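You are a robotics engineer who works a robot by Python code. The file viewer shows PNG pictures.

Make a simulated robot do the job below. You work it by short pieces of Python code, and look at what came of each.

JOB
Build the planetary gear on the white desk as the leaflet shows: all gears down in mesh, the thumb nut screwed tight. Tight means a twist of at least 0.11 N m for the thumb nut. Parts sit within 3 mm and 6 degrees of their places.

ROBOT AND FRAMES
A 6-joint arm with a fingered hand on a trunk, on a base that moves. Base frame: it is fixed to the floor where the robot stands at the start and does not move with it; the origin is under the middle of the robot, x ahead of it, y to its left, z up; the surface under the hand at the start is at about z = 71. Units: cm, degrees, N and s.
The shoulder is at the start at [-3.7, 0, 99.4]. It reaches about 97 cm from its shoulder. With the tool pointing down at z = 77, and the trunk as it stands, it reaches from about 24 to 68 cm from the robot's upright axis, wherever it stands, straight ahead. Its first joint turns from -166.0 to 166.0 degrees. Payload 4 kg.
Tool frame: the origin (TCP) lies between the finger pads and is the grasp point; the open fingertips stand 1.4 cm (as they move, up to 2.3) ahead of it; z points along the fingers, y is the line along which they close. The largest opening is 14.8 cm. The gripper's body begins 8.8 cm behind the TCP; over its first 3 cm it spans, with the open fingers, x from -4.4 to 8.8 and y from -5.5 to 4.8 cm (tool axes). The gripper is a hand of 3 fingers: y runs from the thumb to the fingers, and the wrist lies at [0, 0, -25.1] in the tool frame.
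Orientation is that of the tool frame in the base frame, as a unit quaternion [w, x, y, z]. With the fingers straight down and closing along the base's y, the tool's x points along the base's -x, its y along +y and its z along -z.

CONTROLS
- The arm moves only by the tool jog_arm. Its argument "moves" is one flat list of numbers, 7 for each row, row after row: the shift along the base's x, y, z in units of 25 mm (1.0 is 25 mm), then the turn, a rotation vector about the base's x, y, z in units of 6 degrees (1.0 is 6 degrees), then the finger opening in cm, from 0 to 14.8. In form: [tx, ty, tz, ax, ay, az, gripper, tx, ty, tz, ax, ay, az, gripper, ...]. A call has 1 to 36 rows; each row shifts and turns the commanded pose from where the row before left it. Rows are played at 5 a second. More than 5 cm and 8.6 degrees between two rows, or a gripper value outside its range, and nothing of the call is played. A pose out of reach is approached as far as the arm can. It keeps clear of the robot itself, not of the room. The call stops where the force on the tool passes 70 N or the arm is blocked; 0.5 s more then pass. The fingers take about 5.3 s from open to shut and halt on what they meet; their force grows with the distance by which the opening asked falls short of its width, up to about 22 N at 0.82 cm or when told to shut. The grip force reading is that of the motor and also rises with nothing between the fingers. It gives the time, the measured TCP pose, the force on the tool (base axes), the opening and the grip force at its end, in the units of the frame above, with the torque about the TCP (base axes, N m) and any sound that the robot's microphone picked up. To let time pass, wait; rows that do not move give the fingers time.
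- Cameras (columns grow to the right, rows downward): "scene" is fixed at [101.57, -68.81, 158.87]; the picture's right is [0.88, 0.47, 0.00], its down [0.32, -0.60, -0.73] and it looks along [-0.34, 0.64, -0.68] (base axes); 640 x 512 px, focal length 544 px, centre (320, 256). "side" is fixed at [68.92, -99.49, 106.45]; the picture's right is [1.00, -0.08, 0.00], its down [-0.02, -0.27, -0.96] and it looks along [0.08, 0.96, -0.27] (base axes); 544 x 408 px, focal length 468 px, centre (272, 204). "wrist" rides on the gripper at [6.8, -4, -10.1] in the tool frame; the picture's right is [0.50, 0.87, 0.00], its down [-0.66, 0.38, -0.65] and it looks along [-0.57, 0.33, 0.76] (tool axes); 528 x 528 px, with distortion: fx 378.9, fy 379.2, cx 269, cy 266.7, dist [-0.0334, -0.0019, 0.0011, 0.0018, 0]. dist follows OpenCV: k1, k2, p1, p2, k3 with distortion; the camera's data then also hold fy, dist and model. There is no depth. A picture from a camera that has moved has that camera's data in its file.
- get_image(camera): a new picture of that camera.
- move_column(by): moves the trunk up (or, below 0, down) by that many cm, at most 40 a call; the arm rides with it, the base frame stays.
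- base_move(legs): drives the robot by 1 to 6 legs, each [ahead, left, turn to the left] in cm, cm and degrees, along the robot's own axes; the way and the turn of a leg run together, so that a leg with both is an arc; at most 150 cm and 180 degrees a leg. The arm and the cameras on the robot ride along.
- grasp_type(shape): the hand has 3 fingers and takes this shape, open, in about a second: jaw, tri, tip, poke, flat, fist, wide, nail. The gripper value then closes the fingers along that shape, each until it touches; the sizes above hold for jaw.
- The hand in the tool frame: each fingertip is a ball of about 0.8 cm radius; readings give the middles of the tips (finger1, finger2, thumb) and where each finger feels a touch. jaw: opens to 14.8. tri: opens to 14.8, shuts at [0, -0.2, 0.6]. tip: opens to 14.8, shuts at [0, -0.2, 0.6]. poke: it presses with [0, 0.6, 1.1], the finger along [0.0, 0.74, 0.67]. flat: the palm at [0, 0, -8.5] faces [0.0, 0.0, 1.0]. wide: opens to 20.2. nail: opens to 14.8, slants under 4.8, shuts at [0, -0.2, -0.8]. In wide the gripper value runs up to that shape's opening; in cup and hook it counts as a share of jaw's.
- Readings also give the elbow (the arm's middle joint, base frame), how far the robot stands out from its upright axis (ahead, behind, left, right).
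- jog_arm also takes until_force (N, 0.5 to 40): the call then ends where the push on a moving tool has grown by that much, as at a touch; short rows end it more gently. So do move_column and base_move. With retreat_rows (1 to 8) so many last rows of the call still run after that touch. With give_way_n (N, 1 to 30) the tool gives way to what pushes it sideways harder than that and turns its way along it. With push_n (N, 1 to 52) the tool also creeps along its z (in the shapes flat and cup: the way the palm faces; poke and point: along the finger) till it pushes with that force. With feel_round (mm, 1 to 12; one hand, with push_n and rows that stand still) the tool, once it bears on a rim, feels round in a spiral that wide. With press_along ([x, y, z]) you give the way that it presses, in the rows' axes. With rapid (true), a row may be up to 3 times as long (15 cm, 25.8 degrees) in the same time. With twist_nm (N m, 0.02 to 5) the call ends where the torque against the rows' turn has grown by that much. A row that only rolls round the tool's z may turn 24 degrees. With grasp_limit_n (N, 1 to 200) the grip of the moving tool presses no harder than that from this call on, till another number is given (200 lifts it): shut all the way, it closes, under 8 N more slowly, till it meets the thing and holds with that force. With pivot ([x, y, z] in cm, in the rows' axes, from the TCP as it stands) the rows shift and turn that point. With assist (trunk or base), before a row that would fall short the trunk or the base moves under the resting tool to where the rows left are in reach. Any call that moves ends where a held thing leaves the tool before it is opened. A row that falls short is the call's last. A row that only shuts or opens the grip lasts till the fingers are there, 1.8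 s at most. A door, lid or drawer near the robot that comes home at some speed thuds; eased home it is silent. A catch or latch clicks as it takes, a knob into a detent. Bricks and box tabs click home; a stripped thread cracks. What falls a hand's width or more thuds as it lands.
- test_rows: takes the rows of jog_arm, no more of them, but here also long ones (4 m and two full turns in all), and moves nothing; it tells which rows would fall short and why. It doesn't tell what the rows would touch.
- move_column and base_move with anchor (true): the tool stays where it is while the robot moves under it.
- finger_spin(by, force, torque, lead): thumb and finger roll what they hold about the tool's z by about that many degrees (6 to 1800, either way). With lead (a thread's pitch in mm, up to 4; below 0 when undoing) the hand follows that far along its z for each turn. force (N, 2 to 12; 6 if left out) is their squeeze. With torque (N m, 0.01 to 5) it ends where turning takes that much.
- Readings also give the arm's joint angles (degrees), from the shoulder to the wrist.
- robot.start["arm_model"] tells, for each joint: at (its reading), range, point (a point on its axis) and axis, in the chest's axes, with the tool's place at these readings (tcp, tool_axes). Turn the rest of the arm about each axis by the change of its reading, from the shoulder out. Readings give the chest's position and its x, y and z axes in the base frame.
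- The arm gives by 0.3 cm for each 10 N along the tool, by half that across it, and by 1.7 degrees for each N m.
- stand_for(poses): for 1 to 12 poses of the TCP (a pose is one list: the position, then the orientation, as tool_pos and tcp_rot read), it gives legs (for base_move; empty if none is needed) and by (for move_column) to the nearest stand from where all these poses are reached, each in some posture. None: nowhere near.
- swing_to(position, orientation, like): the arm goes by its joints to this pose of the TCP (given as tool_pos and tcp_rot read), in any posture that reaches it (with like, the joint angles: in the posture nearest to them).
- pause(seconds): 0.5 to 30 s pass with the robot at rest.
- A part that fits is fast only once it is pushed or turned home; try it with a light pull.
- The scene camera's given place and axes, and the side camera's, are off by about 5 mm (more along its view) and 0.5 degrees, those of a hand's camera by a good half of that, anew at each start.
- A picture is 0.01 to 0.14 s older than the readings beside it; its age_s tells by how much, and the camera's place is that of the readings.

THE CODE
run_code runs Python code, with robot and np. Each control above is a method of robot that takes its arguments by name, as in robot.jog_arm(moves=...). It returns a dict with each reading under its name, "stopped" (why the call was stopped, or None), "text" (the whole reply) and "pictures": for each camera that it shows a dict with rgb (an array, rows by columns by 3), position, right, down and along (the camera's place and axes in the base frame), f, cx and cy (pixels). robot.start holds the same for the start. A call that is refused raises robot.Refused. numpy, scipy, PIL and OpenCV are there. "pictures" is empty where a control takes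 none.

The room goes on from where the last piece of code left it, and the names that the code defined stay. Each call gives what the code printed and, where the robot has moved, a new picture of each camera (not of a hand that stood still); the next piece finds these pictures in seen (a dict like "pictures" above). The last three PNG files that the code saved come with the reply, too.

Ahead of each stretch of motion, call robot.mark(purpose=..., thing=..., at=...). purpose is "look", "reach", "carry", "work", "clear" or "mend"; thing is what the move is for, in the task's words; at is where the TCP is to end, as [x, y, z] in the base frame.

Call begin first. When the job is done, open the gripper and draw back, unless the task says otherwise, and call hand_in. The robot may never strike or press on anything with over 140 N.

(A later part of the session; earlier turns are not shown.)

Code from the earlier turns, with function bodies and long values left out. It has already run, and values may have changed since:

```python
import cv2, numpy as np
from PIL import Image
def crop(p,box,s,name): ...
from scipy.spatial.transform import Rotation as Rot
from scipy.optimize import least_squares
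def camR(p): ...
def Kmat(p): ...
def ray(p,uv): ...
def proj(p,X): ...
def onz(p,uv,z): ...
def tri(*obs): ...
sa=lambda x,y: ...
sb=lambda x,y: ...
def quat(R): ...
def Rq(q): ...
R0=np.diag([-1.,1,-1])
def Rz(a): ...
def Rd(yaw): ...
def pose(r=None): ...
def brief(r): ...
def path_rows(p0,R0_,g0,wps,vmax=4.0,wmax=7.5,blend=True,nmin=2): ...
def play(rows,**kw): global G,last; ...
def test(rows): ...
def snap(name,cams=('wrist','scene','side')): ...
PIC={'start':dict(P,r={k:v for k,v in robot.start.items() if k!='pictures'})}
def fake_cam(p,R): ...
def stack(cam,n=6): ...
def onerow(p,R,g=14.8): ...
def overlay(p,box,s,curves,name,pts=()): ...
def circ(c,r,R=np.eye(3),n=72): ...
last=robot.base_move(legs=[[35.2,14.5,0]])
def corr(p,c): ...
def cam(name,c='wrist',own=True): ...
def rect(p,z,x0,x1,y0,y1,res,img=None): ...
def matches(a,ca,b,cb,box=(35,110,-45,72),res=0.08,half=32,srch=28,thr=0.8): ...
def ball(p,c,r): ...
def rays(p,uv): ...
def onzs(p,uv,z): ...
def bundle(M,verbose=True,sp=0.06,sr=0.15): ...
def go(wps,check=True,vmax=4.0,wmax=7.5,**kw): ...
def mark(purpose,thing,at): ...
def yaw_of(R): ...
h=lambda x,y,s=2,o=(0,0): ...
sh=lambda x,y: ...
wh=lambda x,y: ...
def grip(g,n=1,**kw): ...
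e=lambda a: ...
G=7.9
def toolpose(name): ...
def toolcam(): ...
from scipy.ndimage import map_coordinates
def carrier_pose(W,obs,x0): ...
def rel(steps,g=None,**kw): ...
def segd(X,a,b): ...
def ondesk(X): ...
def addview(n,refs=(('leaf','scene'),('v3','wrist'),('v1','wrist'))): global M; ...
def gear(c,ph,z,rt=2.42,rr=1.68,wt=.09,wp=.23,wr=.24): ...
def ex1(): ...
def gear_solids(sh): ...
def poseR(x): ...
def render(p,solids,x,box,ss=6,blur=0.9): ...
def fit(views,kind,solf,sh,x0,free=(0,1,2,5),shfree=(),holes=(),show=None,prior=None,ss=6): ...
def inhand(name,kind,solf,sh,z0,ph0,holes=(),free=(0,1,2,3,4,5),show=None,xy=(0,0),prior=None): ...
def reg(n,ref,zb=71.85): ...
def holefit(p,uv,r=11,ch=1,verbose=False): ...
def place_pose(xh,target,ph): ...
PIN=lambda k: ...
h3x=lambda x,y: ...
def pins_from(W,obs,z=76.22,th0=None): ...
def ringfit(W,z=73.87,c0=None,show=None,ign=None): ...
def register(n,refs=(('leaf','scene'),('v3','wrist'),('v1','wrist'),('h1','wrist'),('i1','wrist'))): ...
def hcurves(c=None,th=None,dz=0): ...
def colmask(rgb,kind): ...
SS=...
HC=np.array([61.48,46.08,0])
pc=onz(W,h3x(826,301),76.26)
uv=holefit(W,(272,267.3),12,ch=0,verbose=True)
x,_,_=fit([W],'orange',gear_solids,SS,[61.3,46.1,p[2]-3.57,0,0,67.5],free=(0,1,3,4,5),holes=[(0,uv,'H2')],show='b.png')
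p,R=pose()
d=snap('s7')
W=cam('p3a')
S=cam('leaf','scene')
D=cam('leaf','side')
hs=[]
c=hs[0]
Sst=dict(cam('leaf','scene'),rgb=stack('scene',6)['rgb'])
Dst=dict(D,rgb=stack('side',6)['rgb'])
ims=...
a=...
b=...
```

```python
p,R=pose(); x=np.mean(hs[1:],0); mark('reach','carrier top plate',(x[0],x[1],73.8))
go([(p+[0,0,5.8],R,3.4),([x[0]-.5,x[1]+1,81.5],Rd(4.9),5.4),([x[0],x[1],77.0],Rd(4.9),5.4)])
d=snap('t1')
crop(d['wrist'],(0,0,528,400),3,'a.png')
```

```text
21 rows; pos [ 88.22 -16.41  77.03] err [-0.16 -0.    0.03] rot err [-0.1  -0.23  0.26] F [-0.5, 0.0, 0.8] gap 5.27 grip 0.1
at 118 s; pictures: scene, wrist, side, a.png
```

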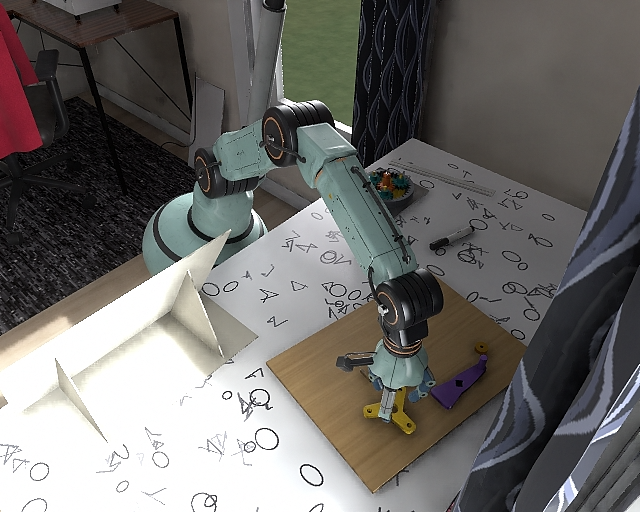

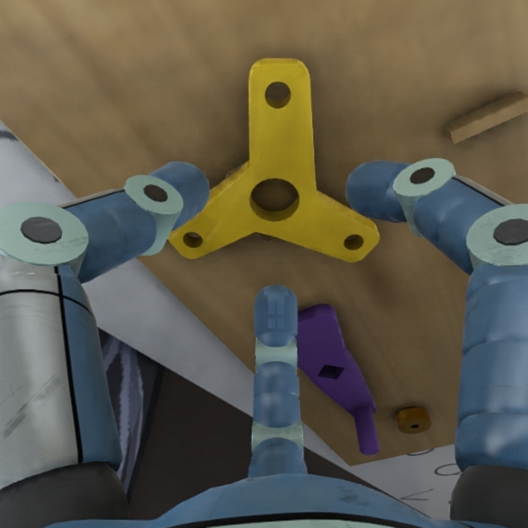

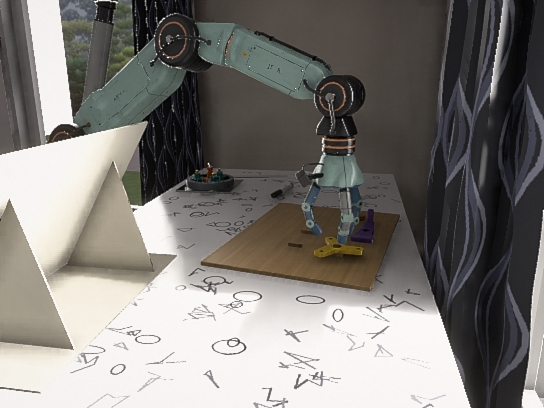

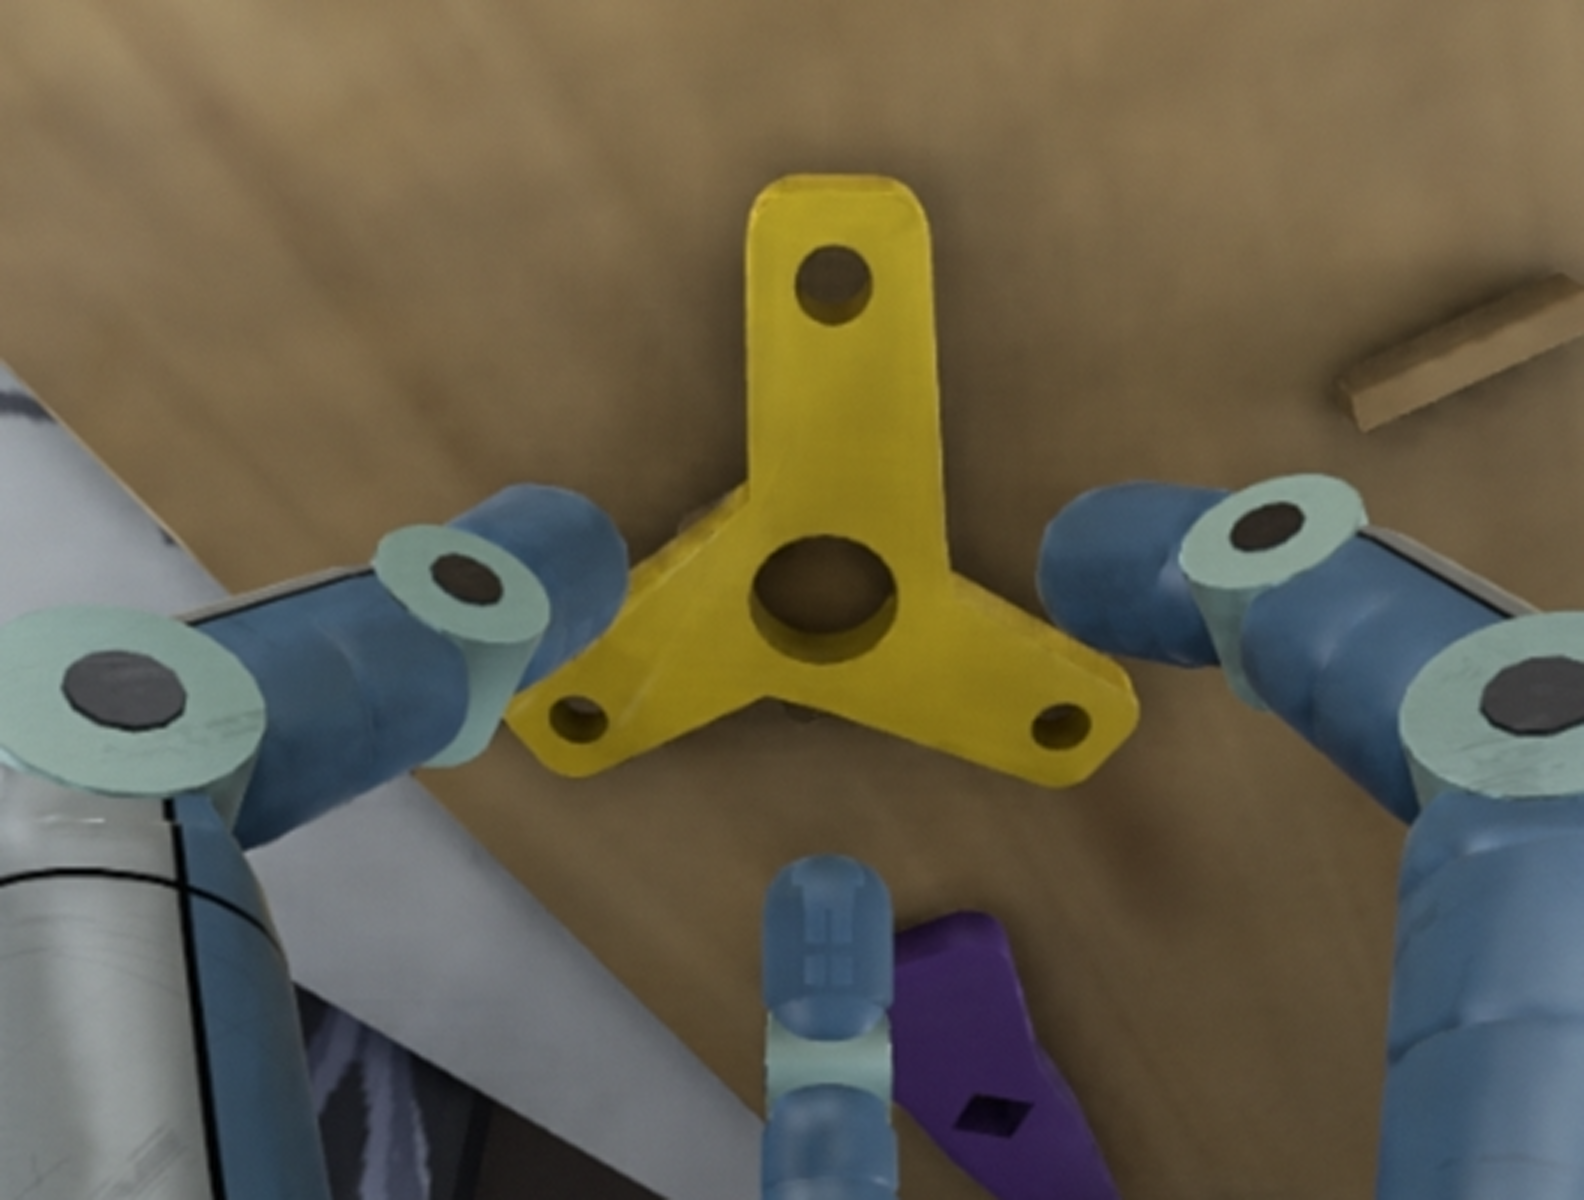

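```python
def handcam(name):
    T=toolcam(); Mx=camR(T)@R0
    return dict(PIC[name]['wrist'],position=R0@T['position'],right=Mx[0],down=Mx[1],along=Mx[2])
def pnp(W,loc,obs,x0,free=range(6)):
    x0=np.array(x0,float);free=list(free);loc=np.array(loc,float)
    def f(v):
        x=x0.copy();x[free]=v; return (proj(W,x[:3]+loc@poseR(x).T)-np.array(obs)).ravel()
    s=least_squares(f,x0[free]); x=x0.copy();x[free]=s.x; return x,np.abs(s.fun).max()
SPL=[[0,0,0],4.2*e(210),4.2*e(330),4.2*e(90)]
Hc=handcam('t1')
x,er=pnp(Hc,SPL[1:],[h3x(834,285),h3x(578,720),h3x(1061,725)],[0,0,-3.3,0,0,0],(0,1,2,5)); print(x,er,toolpose('t1')[0])
out=np.array([onz(Hc,h3x(*u),x[2]) for u in[(748,250),(749,508),(640,600),(931,250),(948,578),(1100,652),(600,771),(767,696),(1040,785)]])
out=(out-x[:3])@Rz(x[5])
for i in(1,4,7):
    v=out[i]; a=out[i-1]-v; b=out[i+1]-v; a/=np.linalg.norm(a); b/=np.linalg.norm(b); m=(a+b)/np.linalg.norm(a+b); ha=np.arccos(a@m)
    c=v+m*0.7/np.sin(ha); print(np.hypot(*v[:2]).round(2),np.degrees(np.arctan2(v[1],v[0])).round(1),'ball',np.hypot(*c[:2]).round(2),np.degrees(np.arctan2(c[1],c[0])).round(1),np.degrees(2*ha).round(0))
im=rect(Hc,x[2],-6,6,-6,6,0.015); Image.fromarray(im).save('a.png')
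```

```text
[ 0.16  0.05 -3.38  0.    0.   -0.78] 0.24200232737535998 [ 88.12 -16.41  76.91]
1.72 -113.8 ball 2.41 -104.8 133.0
1.73 133.1 ball 2.48 140.1 125.0
1.81 3.9 ball 2.51 12.8 130.0
at 118 s; pictures: a.png
```

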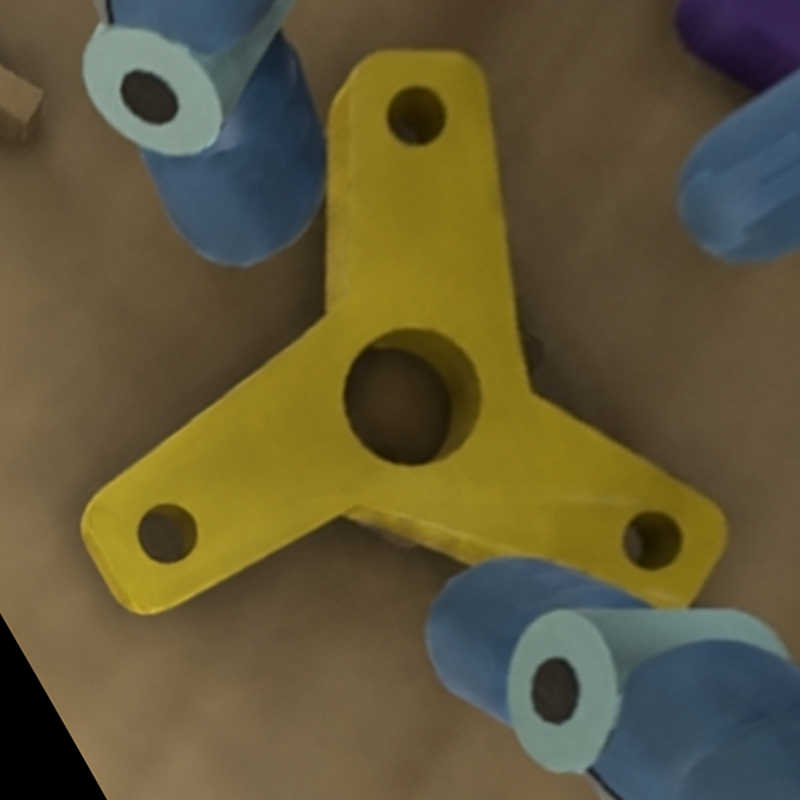

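```python
W=cam('t1'); cS=toolpose('t1')[0]+Rz(5.1)@x[:3]; print(cS)
for nm,obs in(('NE',[(W,h3x(812,722)),(cam('p3a'),h(716,663))]),('SE',[(W,h3x(680,518)),(cam('p3a'),h(676,570))])):
    q,er=tri(*obs); v=q-cS; print(nm,q,er,np.hypot(*v[:2]),np.degrees(np.arctan2(v[1],v[0])))
for z in(72.63,72.8): print(onz(W,h3x(812,722),z)-cS,onz(cam('p3a'),h(716,663),z)-cS)
print(onz(W,h3x(680,518),71.87)-cS,onz(cam('p3a'),h(676,570),71.87)-cS)
w=stack('wrist',6)
a=cv2.resize(np.clip(w['rgbf'][150:260,215:335]*2.2,0,255).astype(np.uint8),None,fx=7,fy=7,interpolation=cv2.INTER_CUBIC)
b=cv2.resize(np.clip(PIC['p3a']['wrist']['rgb'][255:365,320:440]*2.0,0,255).astype(np.uint8),None,fx=7,fy=7,interpolation=cv2.INTER_CUBIC)
Image.fromarray(np.hstack([a,b])).save('a.png')
crop(np.clip(Sst['rgb']*1.8,0,255).astype(np.uint8),(365,385,425,435),14,'b.png')
```

```text
[ 88.27 -16.35  73.54]
NE [ 90.93 -14.75  72.4 ] [array([-1.3,  1.8]), array([ 1.1, -1.3])] 3.092944053108584 30.97998436505926
SE [ 89.21 -18.34  72.  ] [array([-1.1,  1.5]), array([ 0.9, -1. ])] 2.2027372617028065 -64.88323373835411
[ 2.38  1.48 -0.91] [ 2.62  1.39 -0.91]
[ 2.28  1.4  -0.74] [ 2.51  1.21 -0.74]
[ 0.91 -1.97 -1.67] [ 1.1  -1.87 -1.67]
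at 118 s; pictures: a.png, b.png
```

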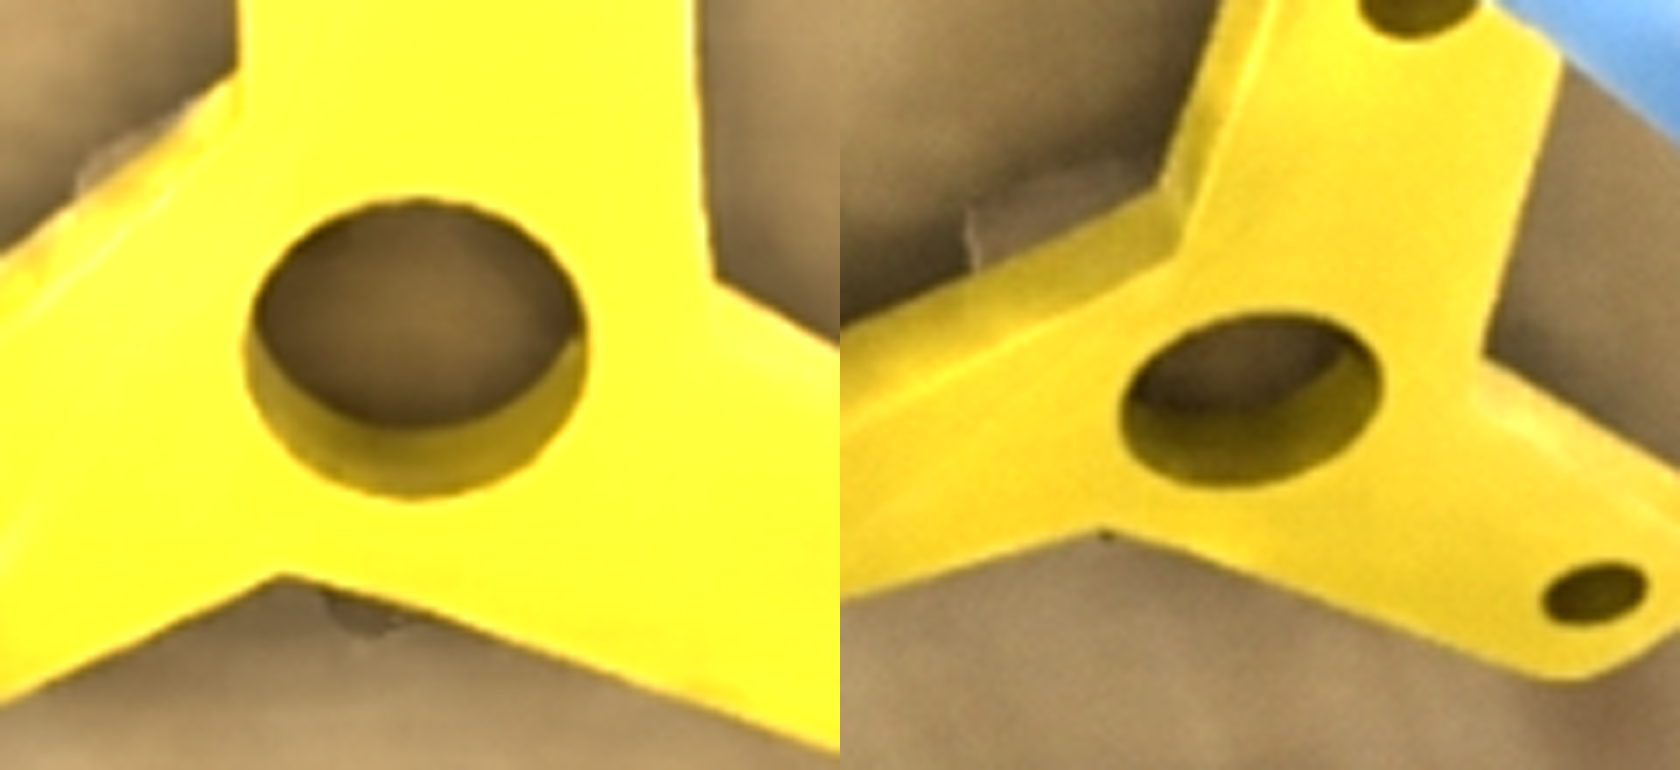

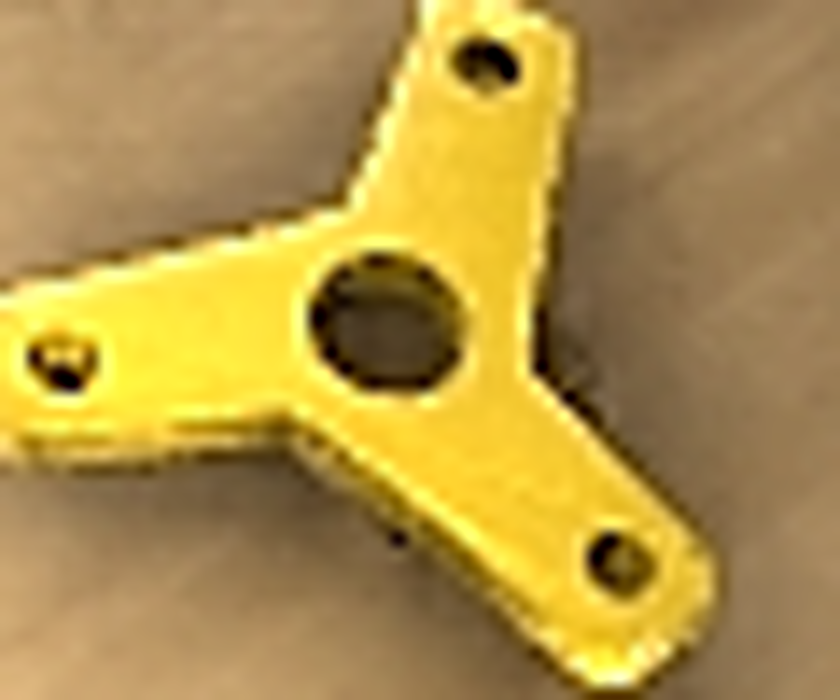

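```python
p,R=pose(); dv=Rz(5.1)@[x[0],x[1],0]
mark('reach','carrier top plate',(88.38,-16.38,73.8))
rows=path_rows(p,R,G,[(p+dv+[0,0,-0.3],Rz(-60.8)@R,12.2)])
for r_ in rows: r_[6]=12.2
rows+=[[0,0,-0.3/2.5,0,0,0,12.2]]*2
print(len(rows),test(rows)); play(rows); print(last['finger_gap'],last['fingertips'])
d=snap('t2'); crop(d['wrist'],(0,0,528,400),3,'a.png'); print(toolpose('t2')[0])
```

```text
12 every row is in reach
fingertips at the last pose, as now bent (base frame): [[88.2, -12.8, 75.3], [91.6, -17.8, 75.4], [85.5, -18.2, 75.4]]
11.94 [[6.01, 3.38, 0.54], [-6.02, 3.44, 0.57], [-0.07, -6.89, 0.61]]
[ 88.33 -16.18  75.97]
at 121 s; pictures: scene, wrist, side, a.png
```

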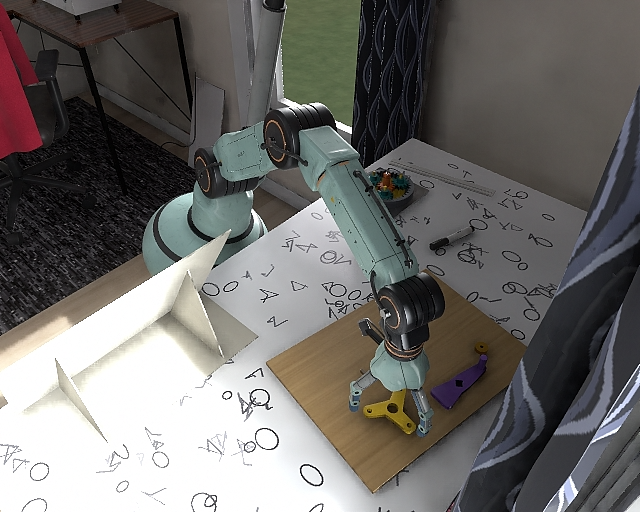

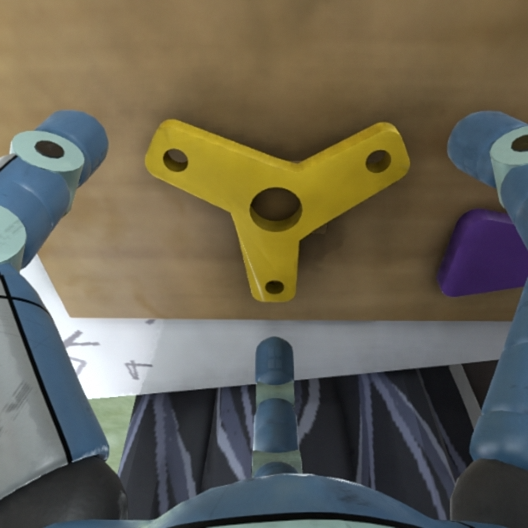

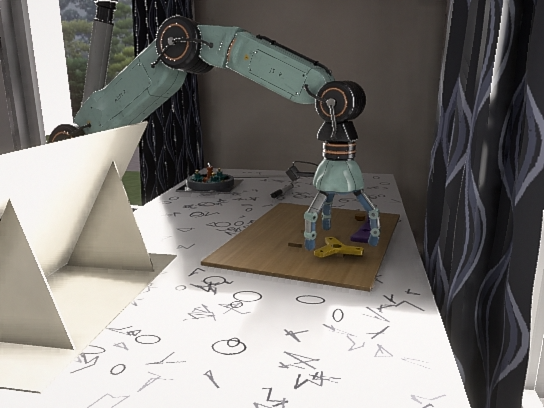

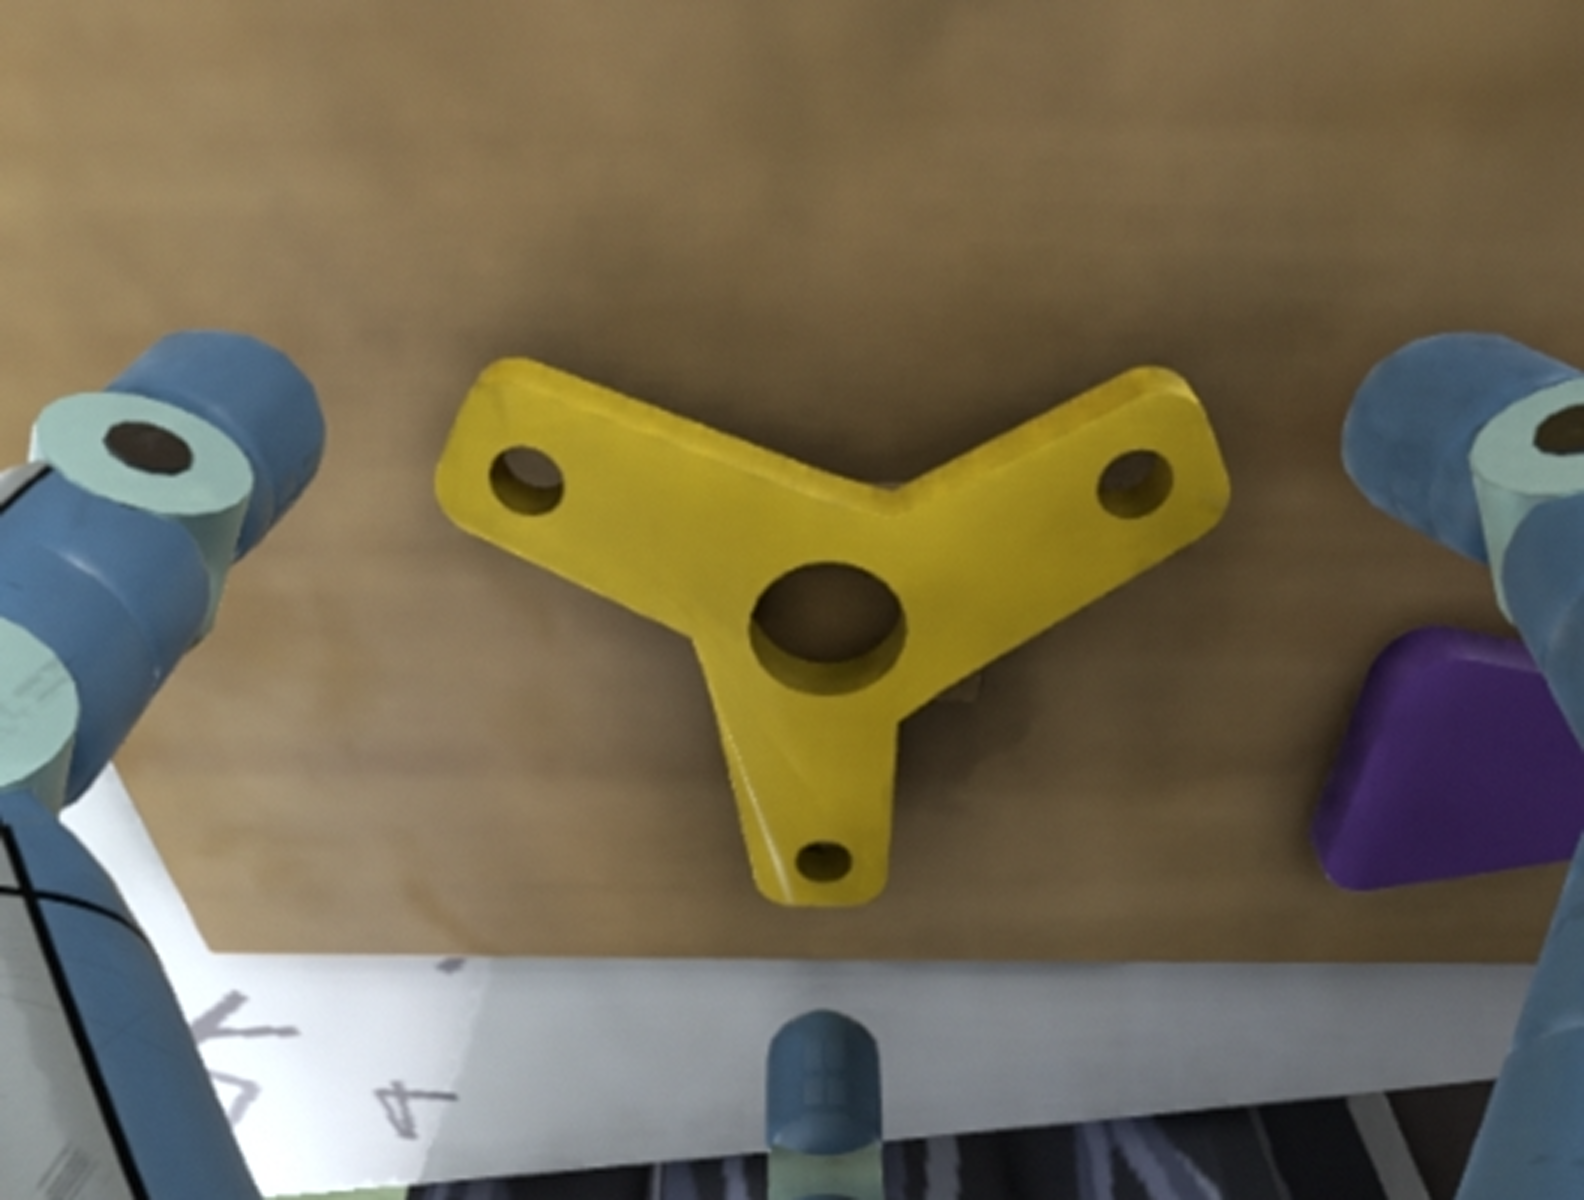

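```python
SPL=[4.2*e(30),4.2*e(-90),4.2*e(150)]
x,er=pnp(handcam('t2'),SPL,[h3x(824.5,862),h3x(527,482),h3x(1135.5,484.5)],[0,0,-2.3,0,0,0],(0,1,2,5)); print(x,er)
dv=Rz(-55.7)@[x[0],x[1],0]; dz=x[2]+0.05
rel([(dv[0],dv[1],dz+0.6,x[5],2),(0,0,-0.6,0,2)])
snap('t3')
r=grip(8.6,2,grasp_limit_n=7); print(r['text'])
d=snap('t4')
Image.fromarray(np.hstack([PIC['t3']['wrist']['rgb'],PIC['t4']['wrist']['rgb']])).resize((1584,792),Image.BICUBIC).save('a.png')
```

```text
[ 0.03  0.03 -2.39  0.    0.   -0.07] 0.21461344061992804
pos [ 88.37 -16.2   73.72] yaw -55.4 F [0.0, -0.3, 0.6] gap 11.94 grip 0.0 t 122.0
clock: 123.5
tool_pos: [88.37, -16.21, 73.71]
tcp_rot: [0.002, 0.465, 0.885, -0.004]
wrist_force: [-0.1, 0.3, 0.7]
mean force: [0.23, 0.16, 0.23]
wrist_torque: [-0.01, 0.0, -0.02]
finger_gap: 9.6
grip_force: 7.2
shape: jaw
fingertips: [[4.77, 2.72, 0.58], [-4.69, 2.67, 0.6], [-0.02, -6.05, 0.6]]
touch: [[4.42, 2.27, 0.64], [-4.22, 2.62, 0.65], [-0.2, -5.51, 0.35]]
joint angles: [31.2, 36.4, 0.0, 68.2, 7.4, 63.5, -68.2]
elbow: [61.06, 1.63, 110.73]
joints allow a turn about the tool's z of: [240.0, -100.0]
trunk travel left (down, up): [-4.3, 27.4]
robot x, y, heading: [35.13, 14.87, -0.1]
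stands out: [60.7, 31.3, 33.5, 36.6]
chest position: [30.51, 14.7, 89.46]
chest axes: [[0.9712, 0.0, -0.2384], [0.0, 1.0, 0.0], [0.2384, 0.0, 0.9712]]
at 123 s; pictures: scene, wrist, side, a.png
```

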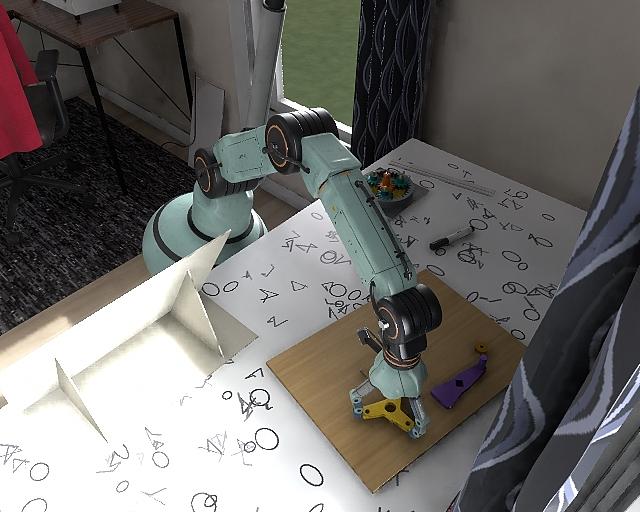

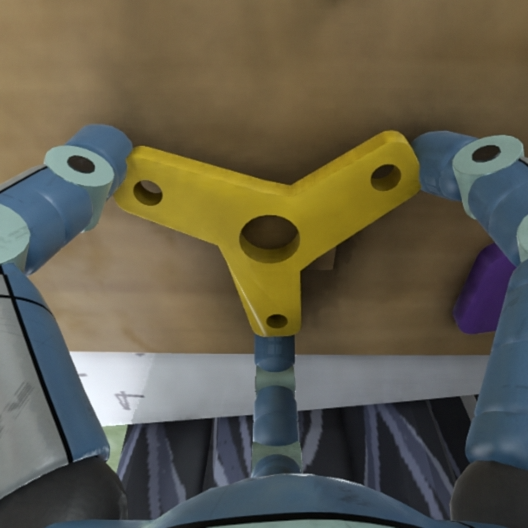

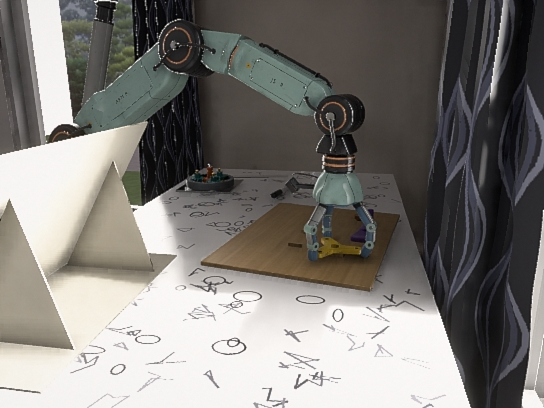

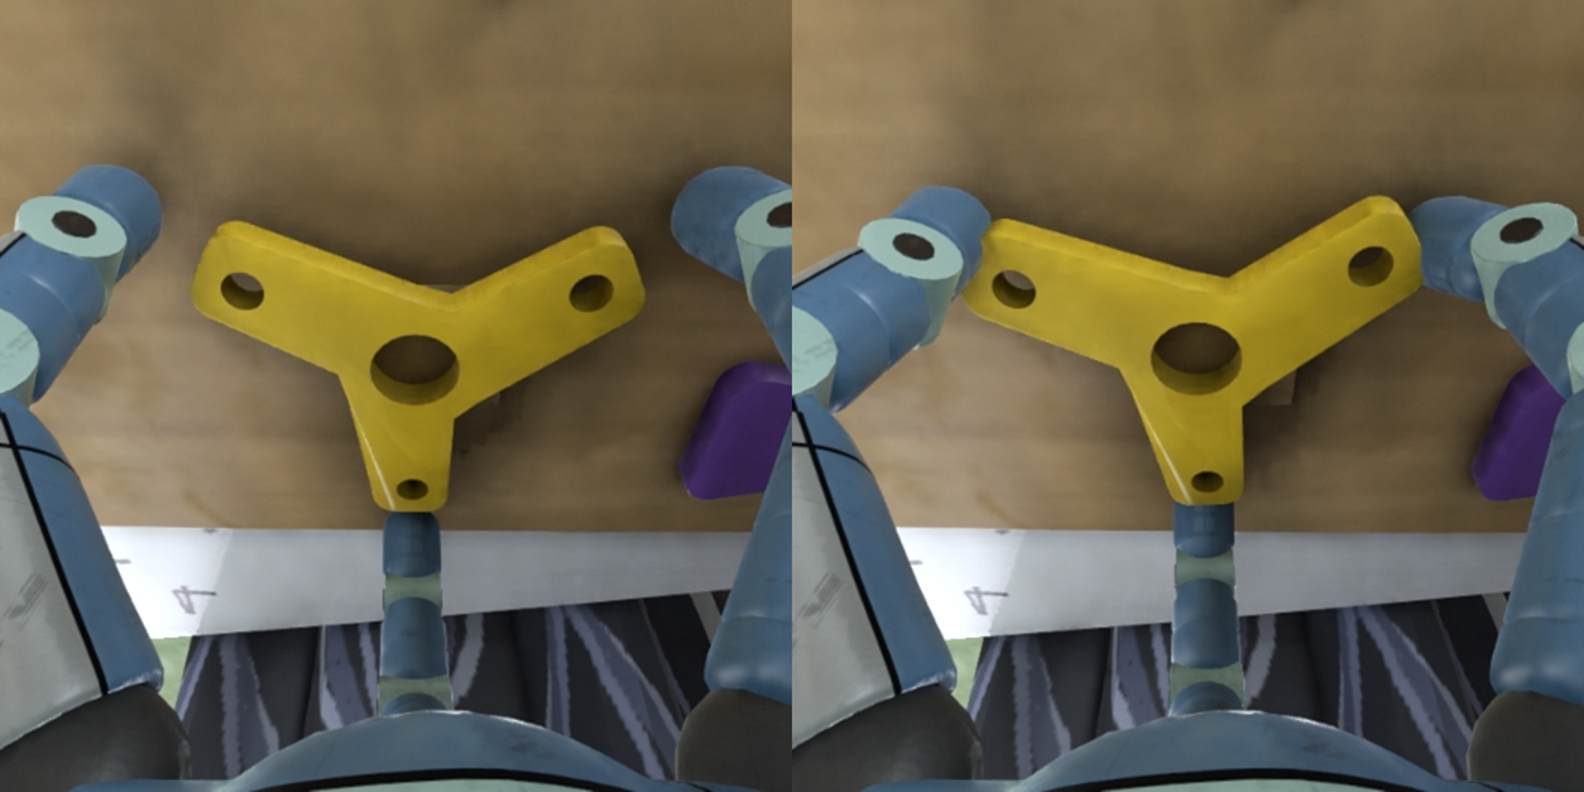

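```python
def blob(p,uv,r=24):
    """centre of the dark opening of a hole in a yellow plate"""
    g=cv2.GaussianBlur(p['rgb'][...,0].astype(np.float32),(0,0),0.6); uv=np.array(uv,float)
    for it in range(3):
        P=[]
        for a in np.linspace(0,2*np.pi,48,endpoint=False):
            rs=np.arange(3,r,0.1); v=map_coordinates(g,[uv[1]+rs*np.sin(a),uv[0]+rs*np.cos(a)],order=1)
            top=np.percentile(v,92); k=np.argmax(v>top*0.86); P.append(uv+rs[k]*np.array([np.cos(a),np.sin(a)]))
        P=np.array(P,np.float32); el=cv2.fitEllipse(P)
        a=np.radians(el[2]); q=(P-el[0])@np.array([[np.cos(a),-np.sin(a)],[np.sin(a),np.cos(a)]]); er=np.abs(np.hypot(*(q/(np.array(el[1])/2)).T)-1)
        el=cv2.fitEllipse(P[er<=np.percentile(er,80)]); uv=np.array(el[0])
    return uv
U0=[(277,321),(147.5,193),(386,177)]
def spider(W):
    uv=[blob(W,u,r) for u,r in zip(U0,(14,22,22))]; return uv
uv=spider(PIC['t4']['wrist']); print(uv,pnp(handcam('t4'),SPL,uv,[0,0,0,0,0,0]))
mark('carry','carrier top plate',(*HC[:2],76.3))
rel([(0,0,1.0,0,2)]); print(last['fingertips'],last.get('touch'))
d=snap('t5'); uv=spider(d['wrist']); print(uv,pnp(handcam('t5'),SPL,uv,[0,0,0,0,0,0]))
xh=pnp(handcam('t5'),SPL,uv,[0,0,0,0,0,0])[0]
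overlay(handcam('t5'),(40,100,500,400),3.4,[circ(xh[:3]+poseR(xh)@q,0.43,poseR(xh)) for q in SPL]+[circ(xh[:3],1.03,poseR(xh))],'a.png');
```

```text
[array([276.35, 320.66]), array([147.56, 192.44]), array([385.19, 176.99])] (array([-0.13, -0.37, -0.02, -0.26,  0.2 ,  4.2 ]), np.float64(1.1368683772161603e-13))
pos [ 88.48 -16.41  74.65] yaw -55.4 F [0.3, 0.4, -0.2] gap 9.55 grip 7.4 t 124.3
[[4.77, 2.72, 0.58], [-4.79, 2.57, 0.64], [-0.02, -6.05, 0.6]] [[4.37, 2.16, 0.54], [-4.16, 2.5, 0.57], [-0.18, -5.58, 0.45]]
[array([275.5 , 320.81]), array([146.7 , 192.18]), array([384.44, 177.21])] (array([-0.12, -0.39, -0.01, -0.18,  0.19,  4.09]), np.float64(2.2515678210766055e-10))
at 124 s; pictures: scene, wrist, side, a.png
```

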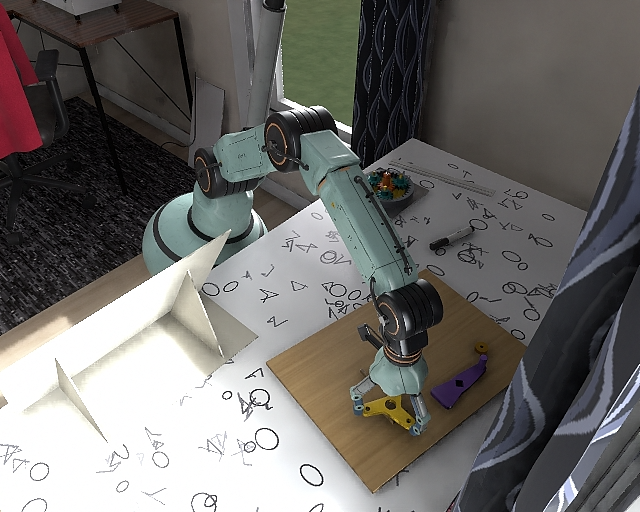

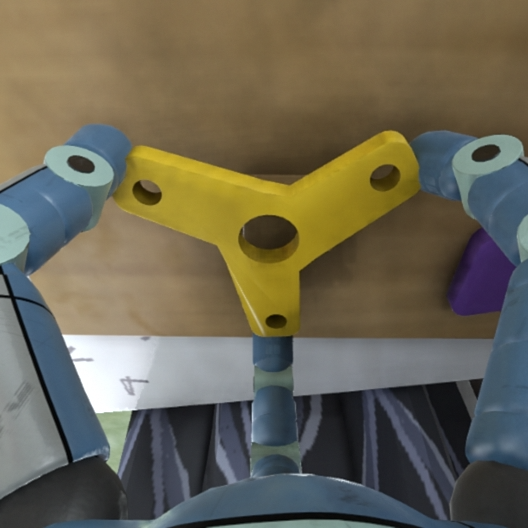

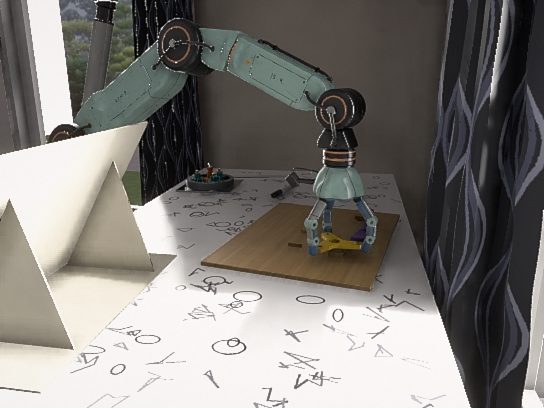

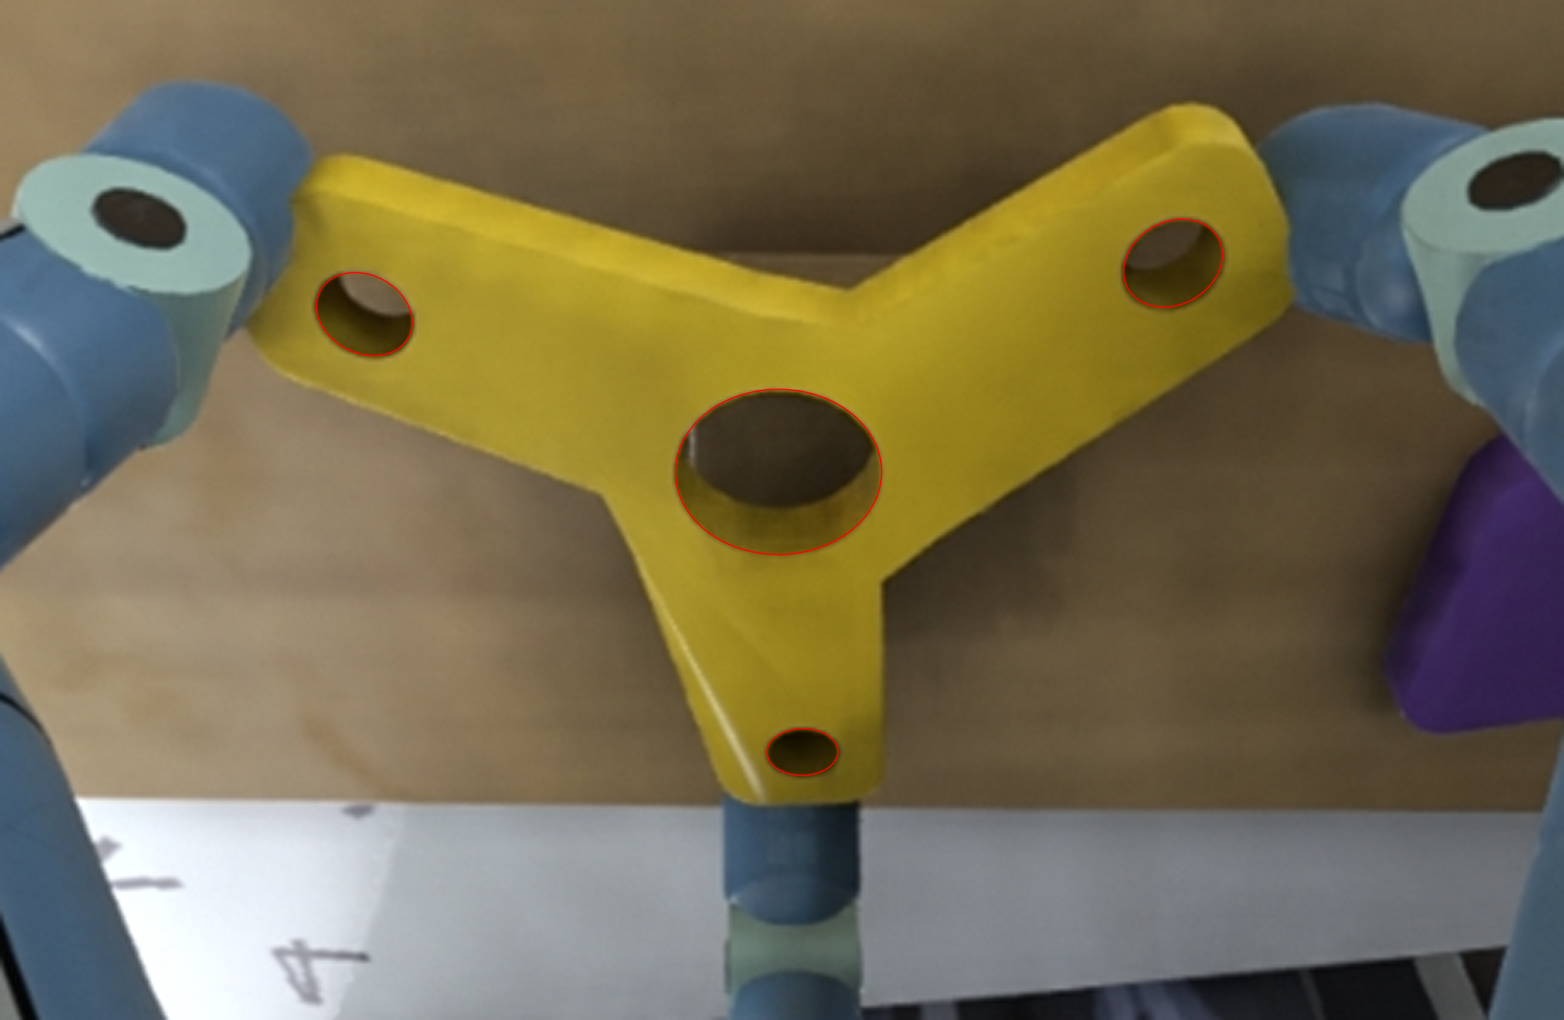

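```python
W=cam('s7'); c=pins_from(W,{2:h3x(831,373),0:h3x(540,861),1:h3x(1113,873)}); print(c,ringfit(W,73.75))
TH=47.3
xh[3:5]=0
pt,Rt=place_pose(xh,HC+[0,0,79.0],TH-30); print(pt,yaw_of(Rt))
p,R=pose()
go([(p+[-2,4,7],R,8.6),(pt+[0.1,-0.2,3.8],Rt,8.6),(pt,Rt,8.6)],vmax=3.5)
d=snap('t6'); register('t6'); W=cam('t6')
uv=spider(W); x=pnp(W,SPL,uv,[*HC[:2],79,0,0,17])[0]; print(uv,x,pnp(handcam('t6'),SPL,uv,[0,0,0,0,0,0])[0],ringfit(W,73.75))
overlay(W,(0,0,528,400),3,hcurves()+[(circ(x[:3]+poseR(x)@q,0.43,poseR(x)),(0,255,0)) for q in SPL],'a.png');
```

```text
[61.42 45.91 47.42 76.24] (np.float64(5.222256570944178), array([61.46, 45.92]), 13, np.float64(0.013920633419483155))
[61.51 46.49 79.01] 13.206640688091365
24 rows; pos [61.37 46.71 78.98] err [-0.14  0.22 -0.03] rot err [-0.04  0.34 -0.12] F [-0.8, 0.0, -0.2] gap 9.5 grip 7.2
reg t6 12 [ 0.08 -0.03  0.04  0.03  0.02 -0.02] 0.25
[array([272.95, 320.14]), array([143.38, 190.15]), array([380.51, 175.47])] [61.4  46.2  78.84  0.41  0.44 17.1 ] [-0.1  -0.51 -0.05  0.42  0.06  4.22] (np.float64(5.1111930361080145), array([61.46, 46.1 ]), 10, np.float64(0.03649940487056712))
at 130 s; pictures: scene, wrist, side, a.png
```

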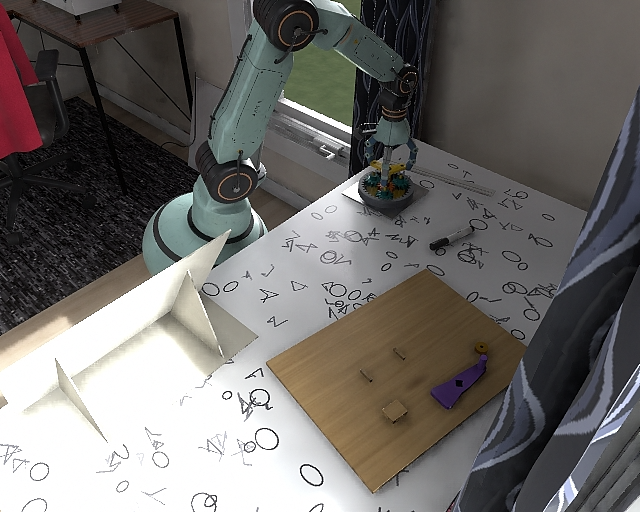

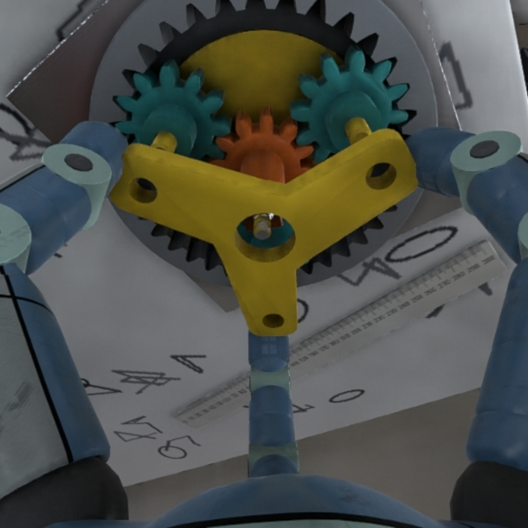

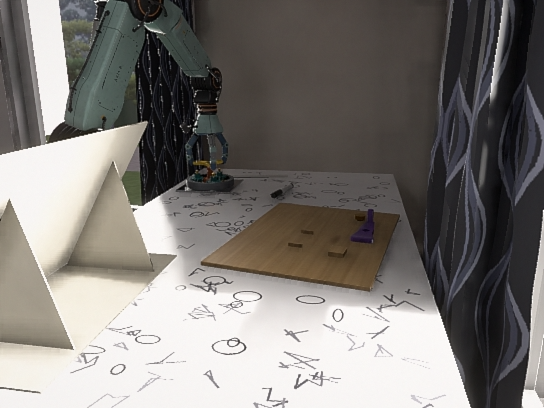

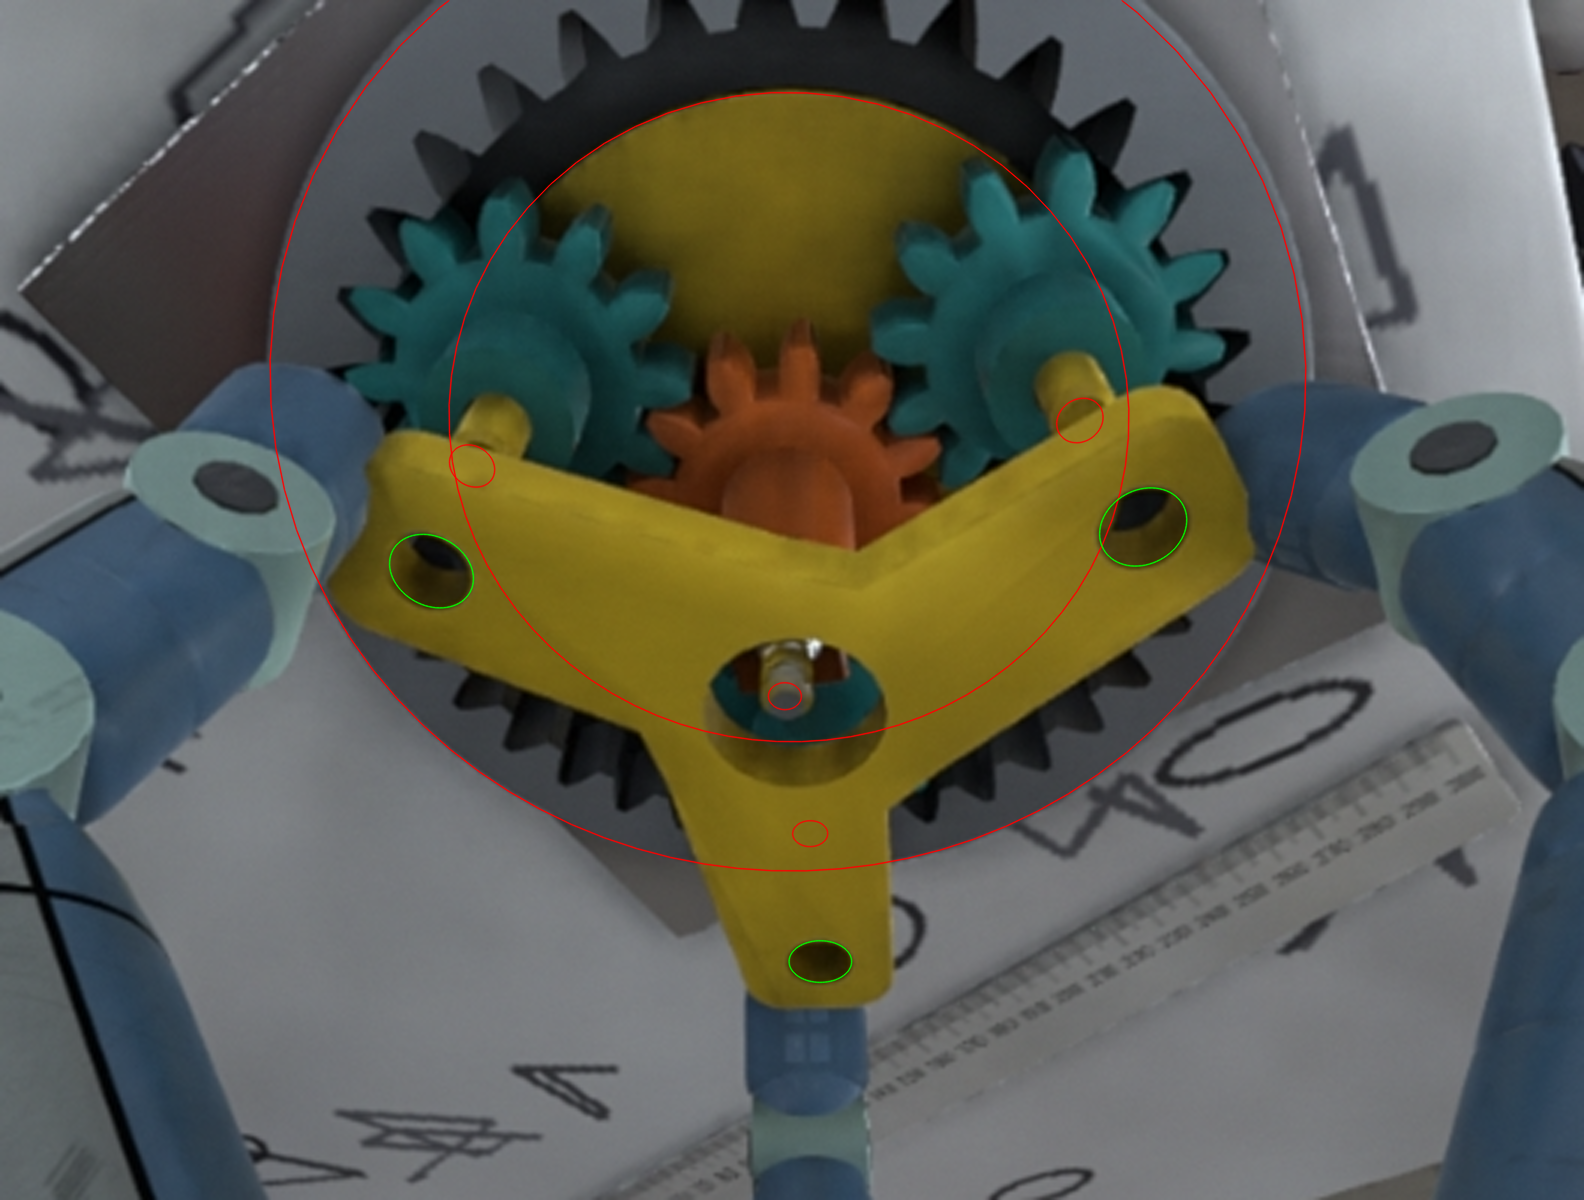

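```python
print(onz(W,h3x(786.5,698),78.5))
rel([(0.05,-0.08,-0.15,(-0.2,-0.2,0.15),1),(0,0,-2.6,0,9)],until_force=4)
d=snap('t7'); register('t7'); W=cam('t7'); print(toolpose('t7')[0],last.get('touch'))
overlay(W,(0,0,528,400),3,[],'a.png'); crop(d['side'],(170,130,260,200),10,'b.png')
```

```text
[61.49 46.12 78.5 ]
pos [61.47 46.52 76.27] yaw 13.1 F [0.4, -0.4, 0.0] gap 9.49 grip 7.6 t 131.9
reg t7 6 [ 0.01 -0.08  0.02  0.04  0.    0.  ] 0.23
[61.47 46.65 76.19] [[4.31, 2.12, 0.59], [-4.21, 2.29, 0.68], [-0.23, -5.7, 0.39]]
at 132 s; pictures: scene, wrist, side, a.png, b.png
```

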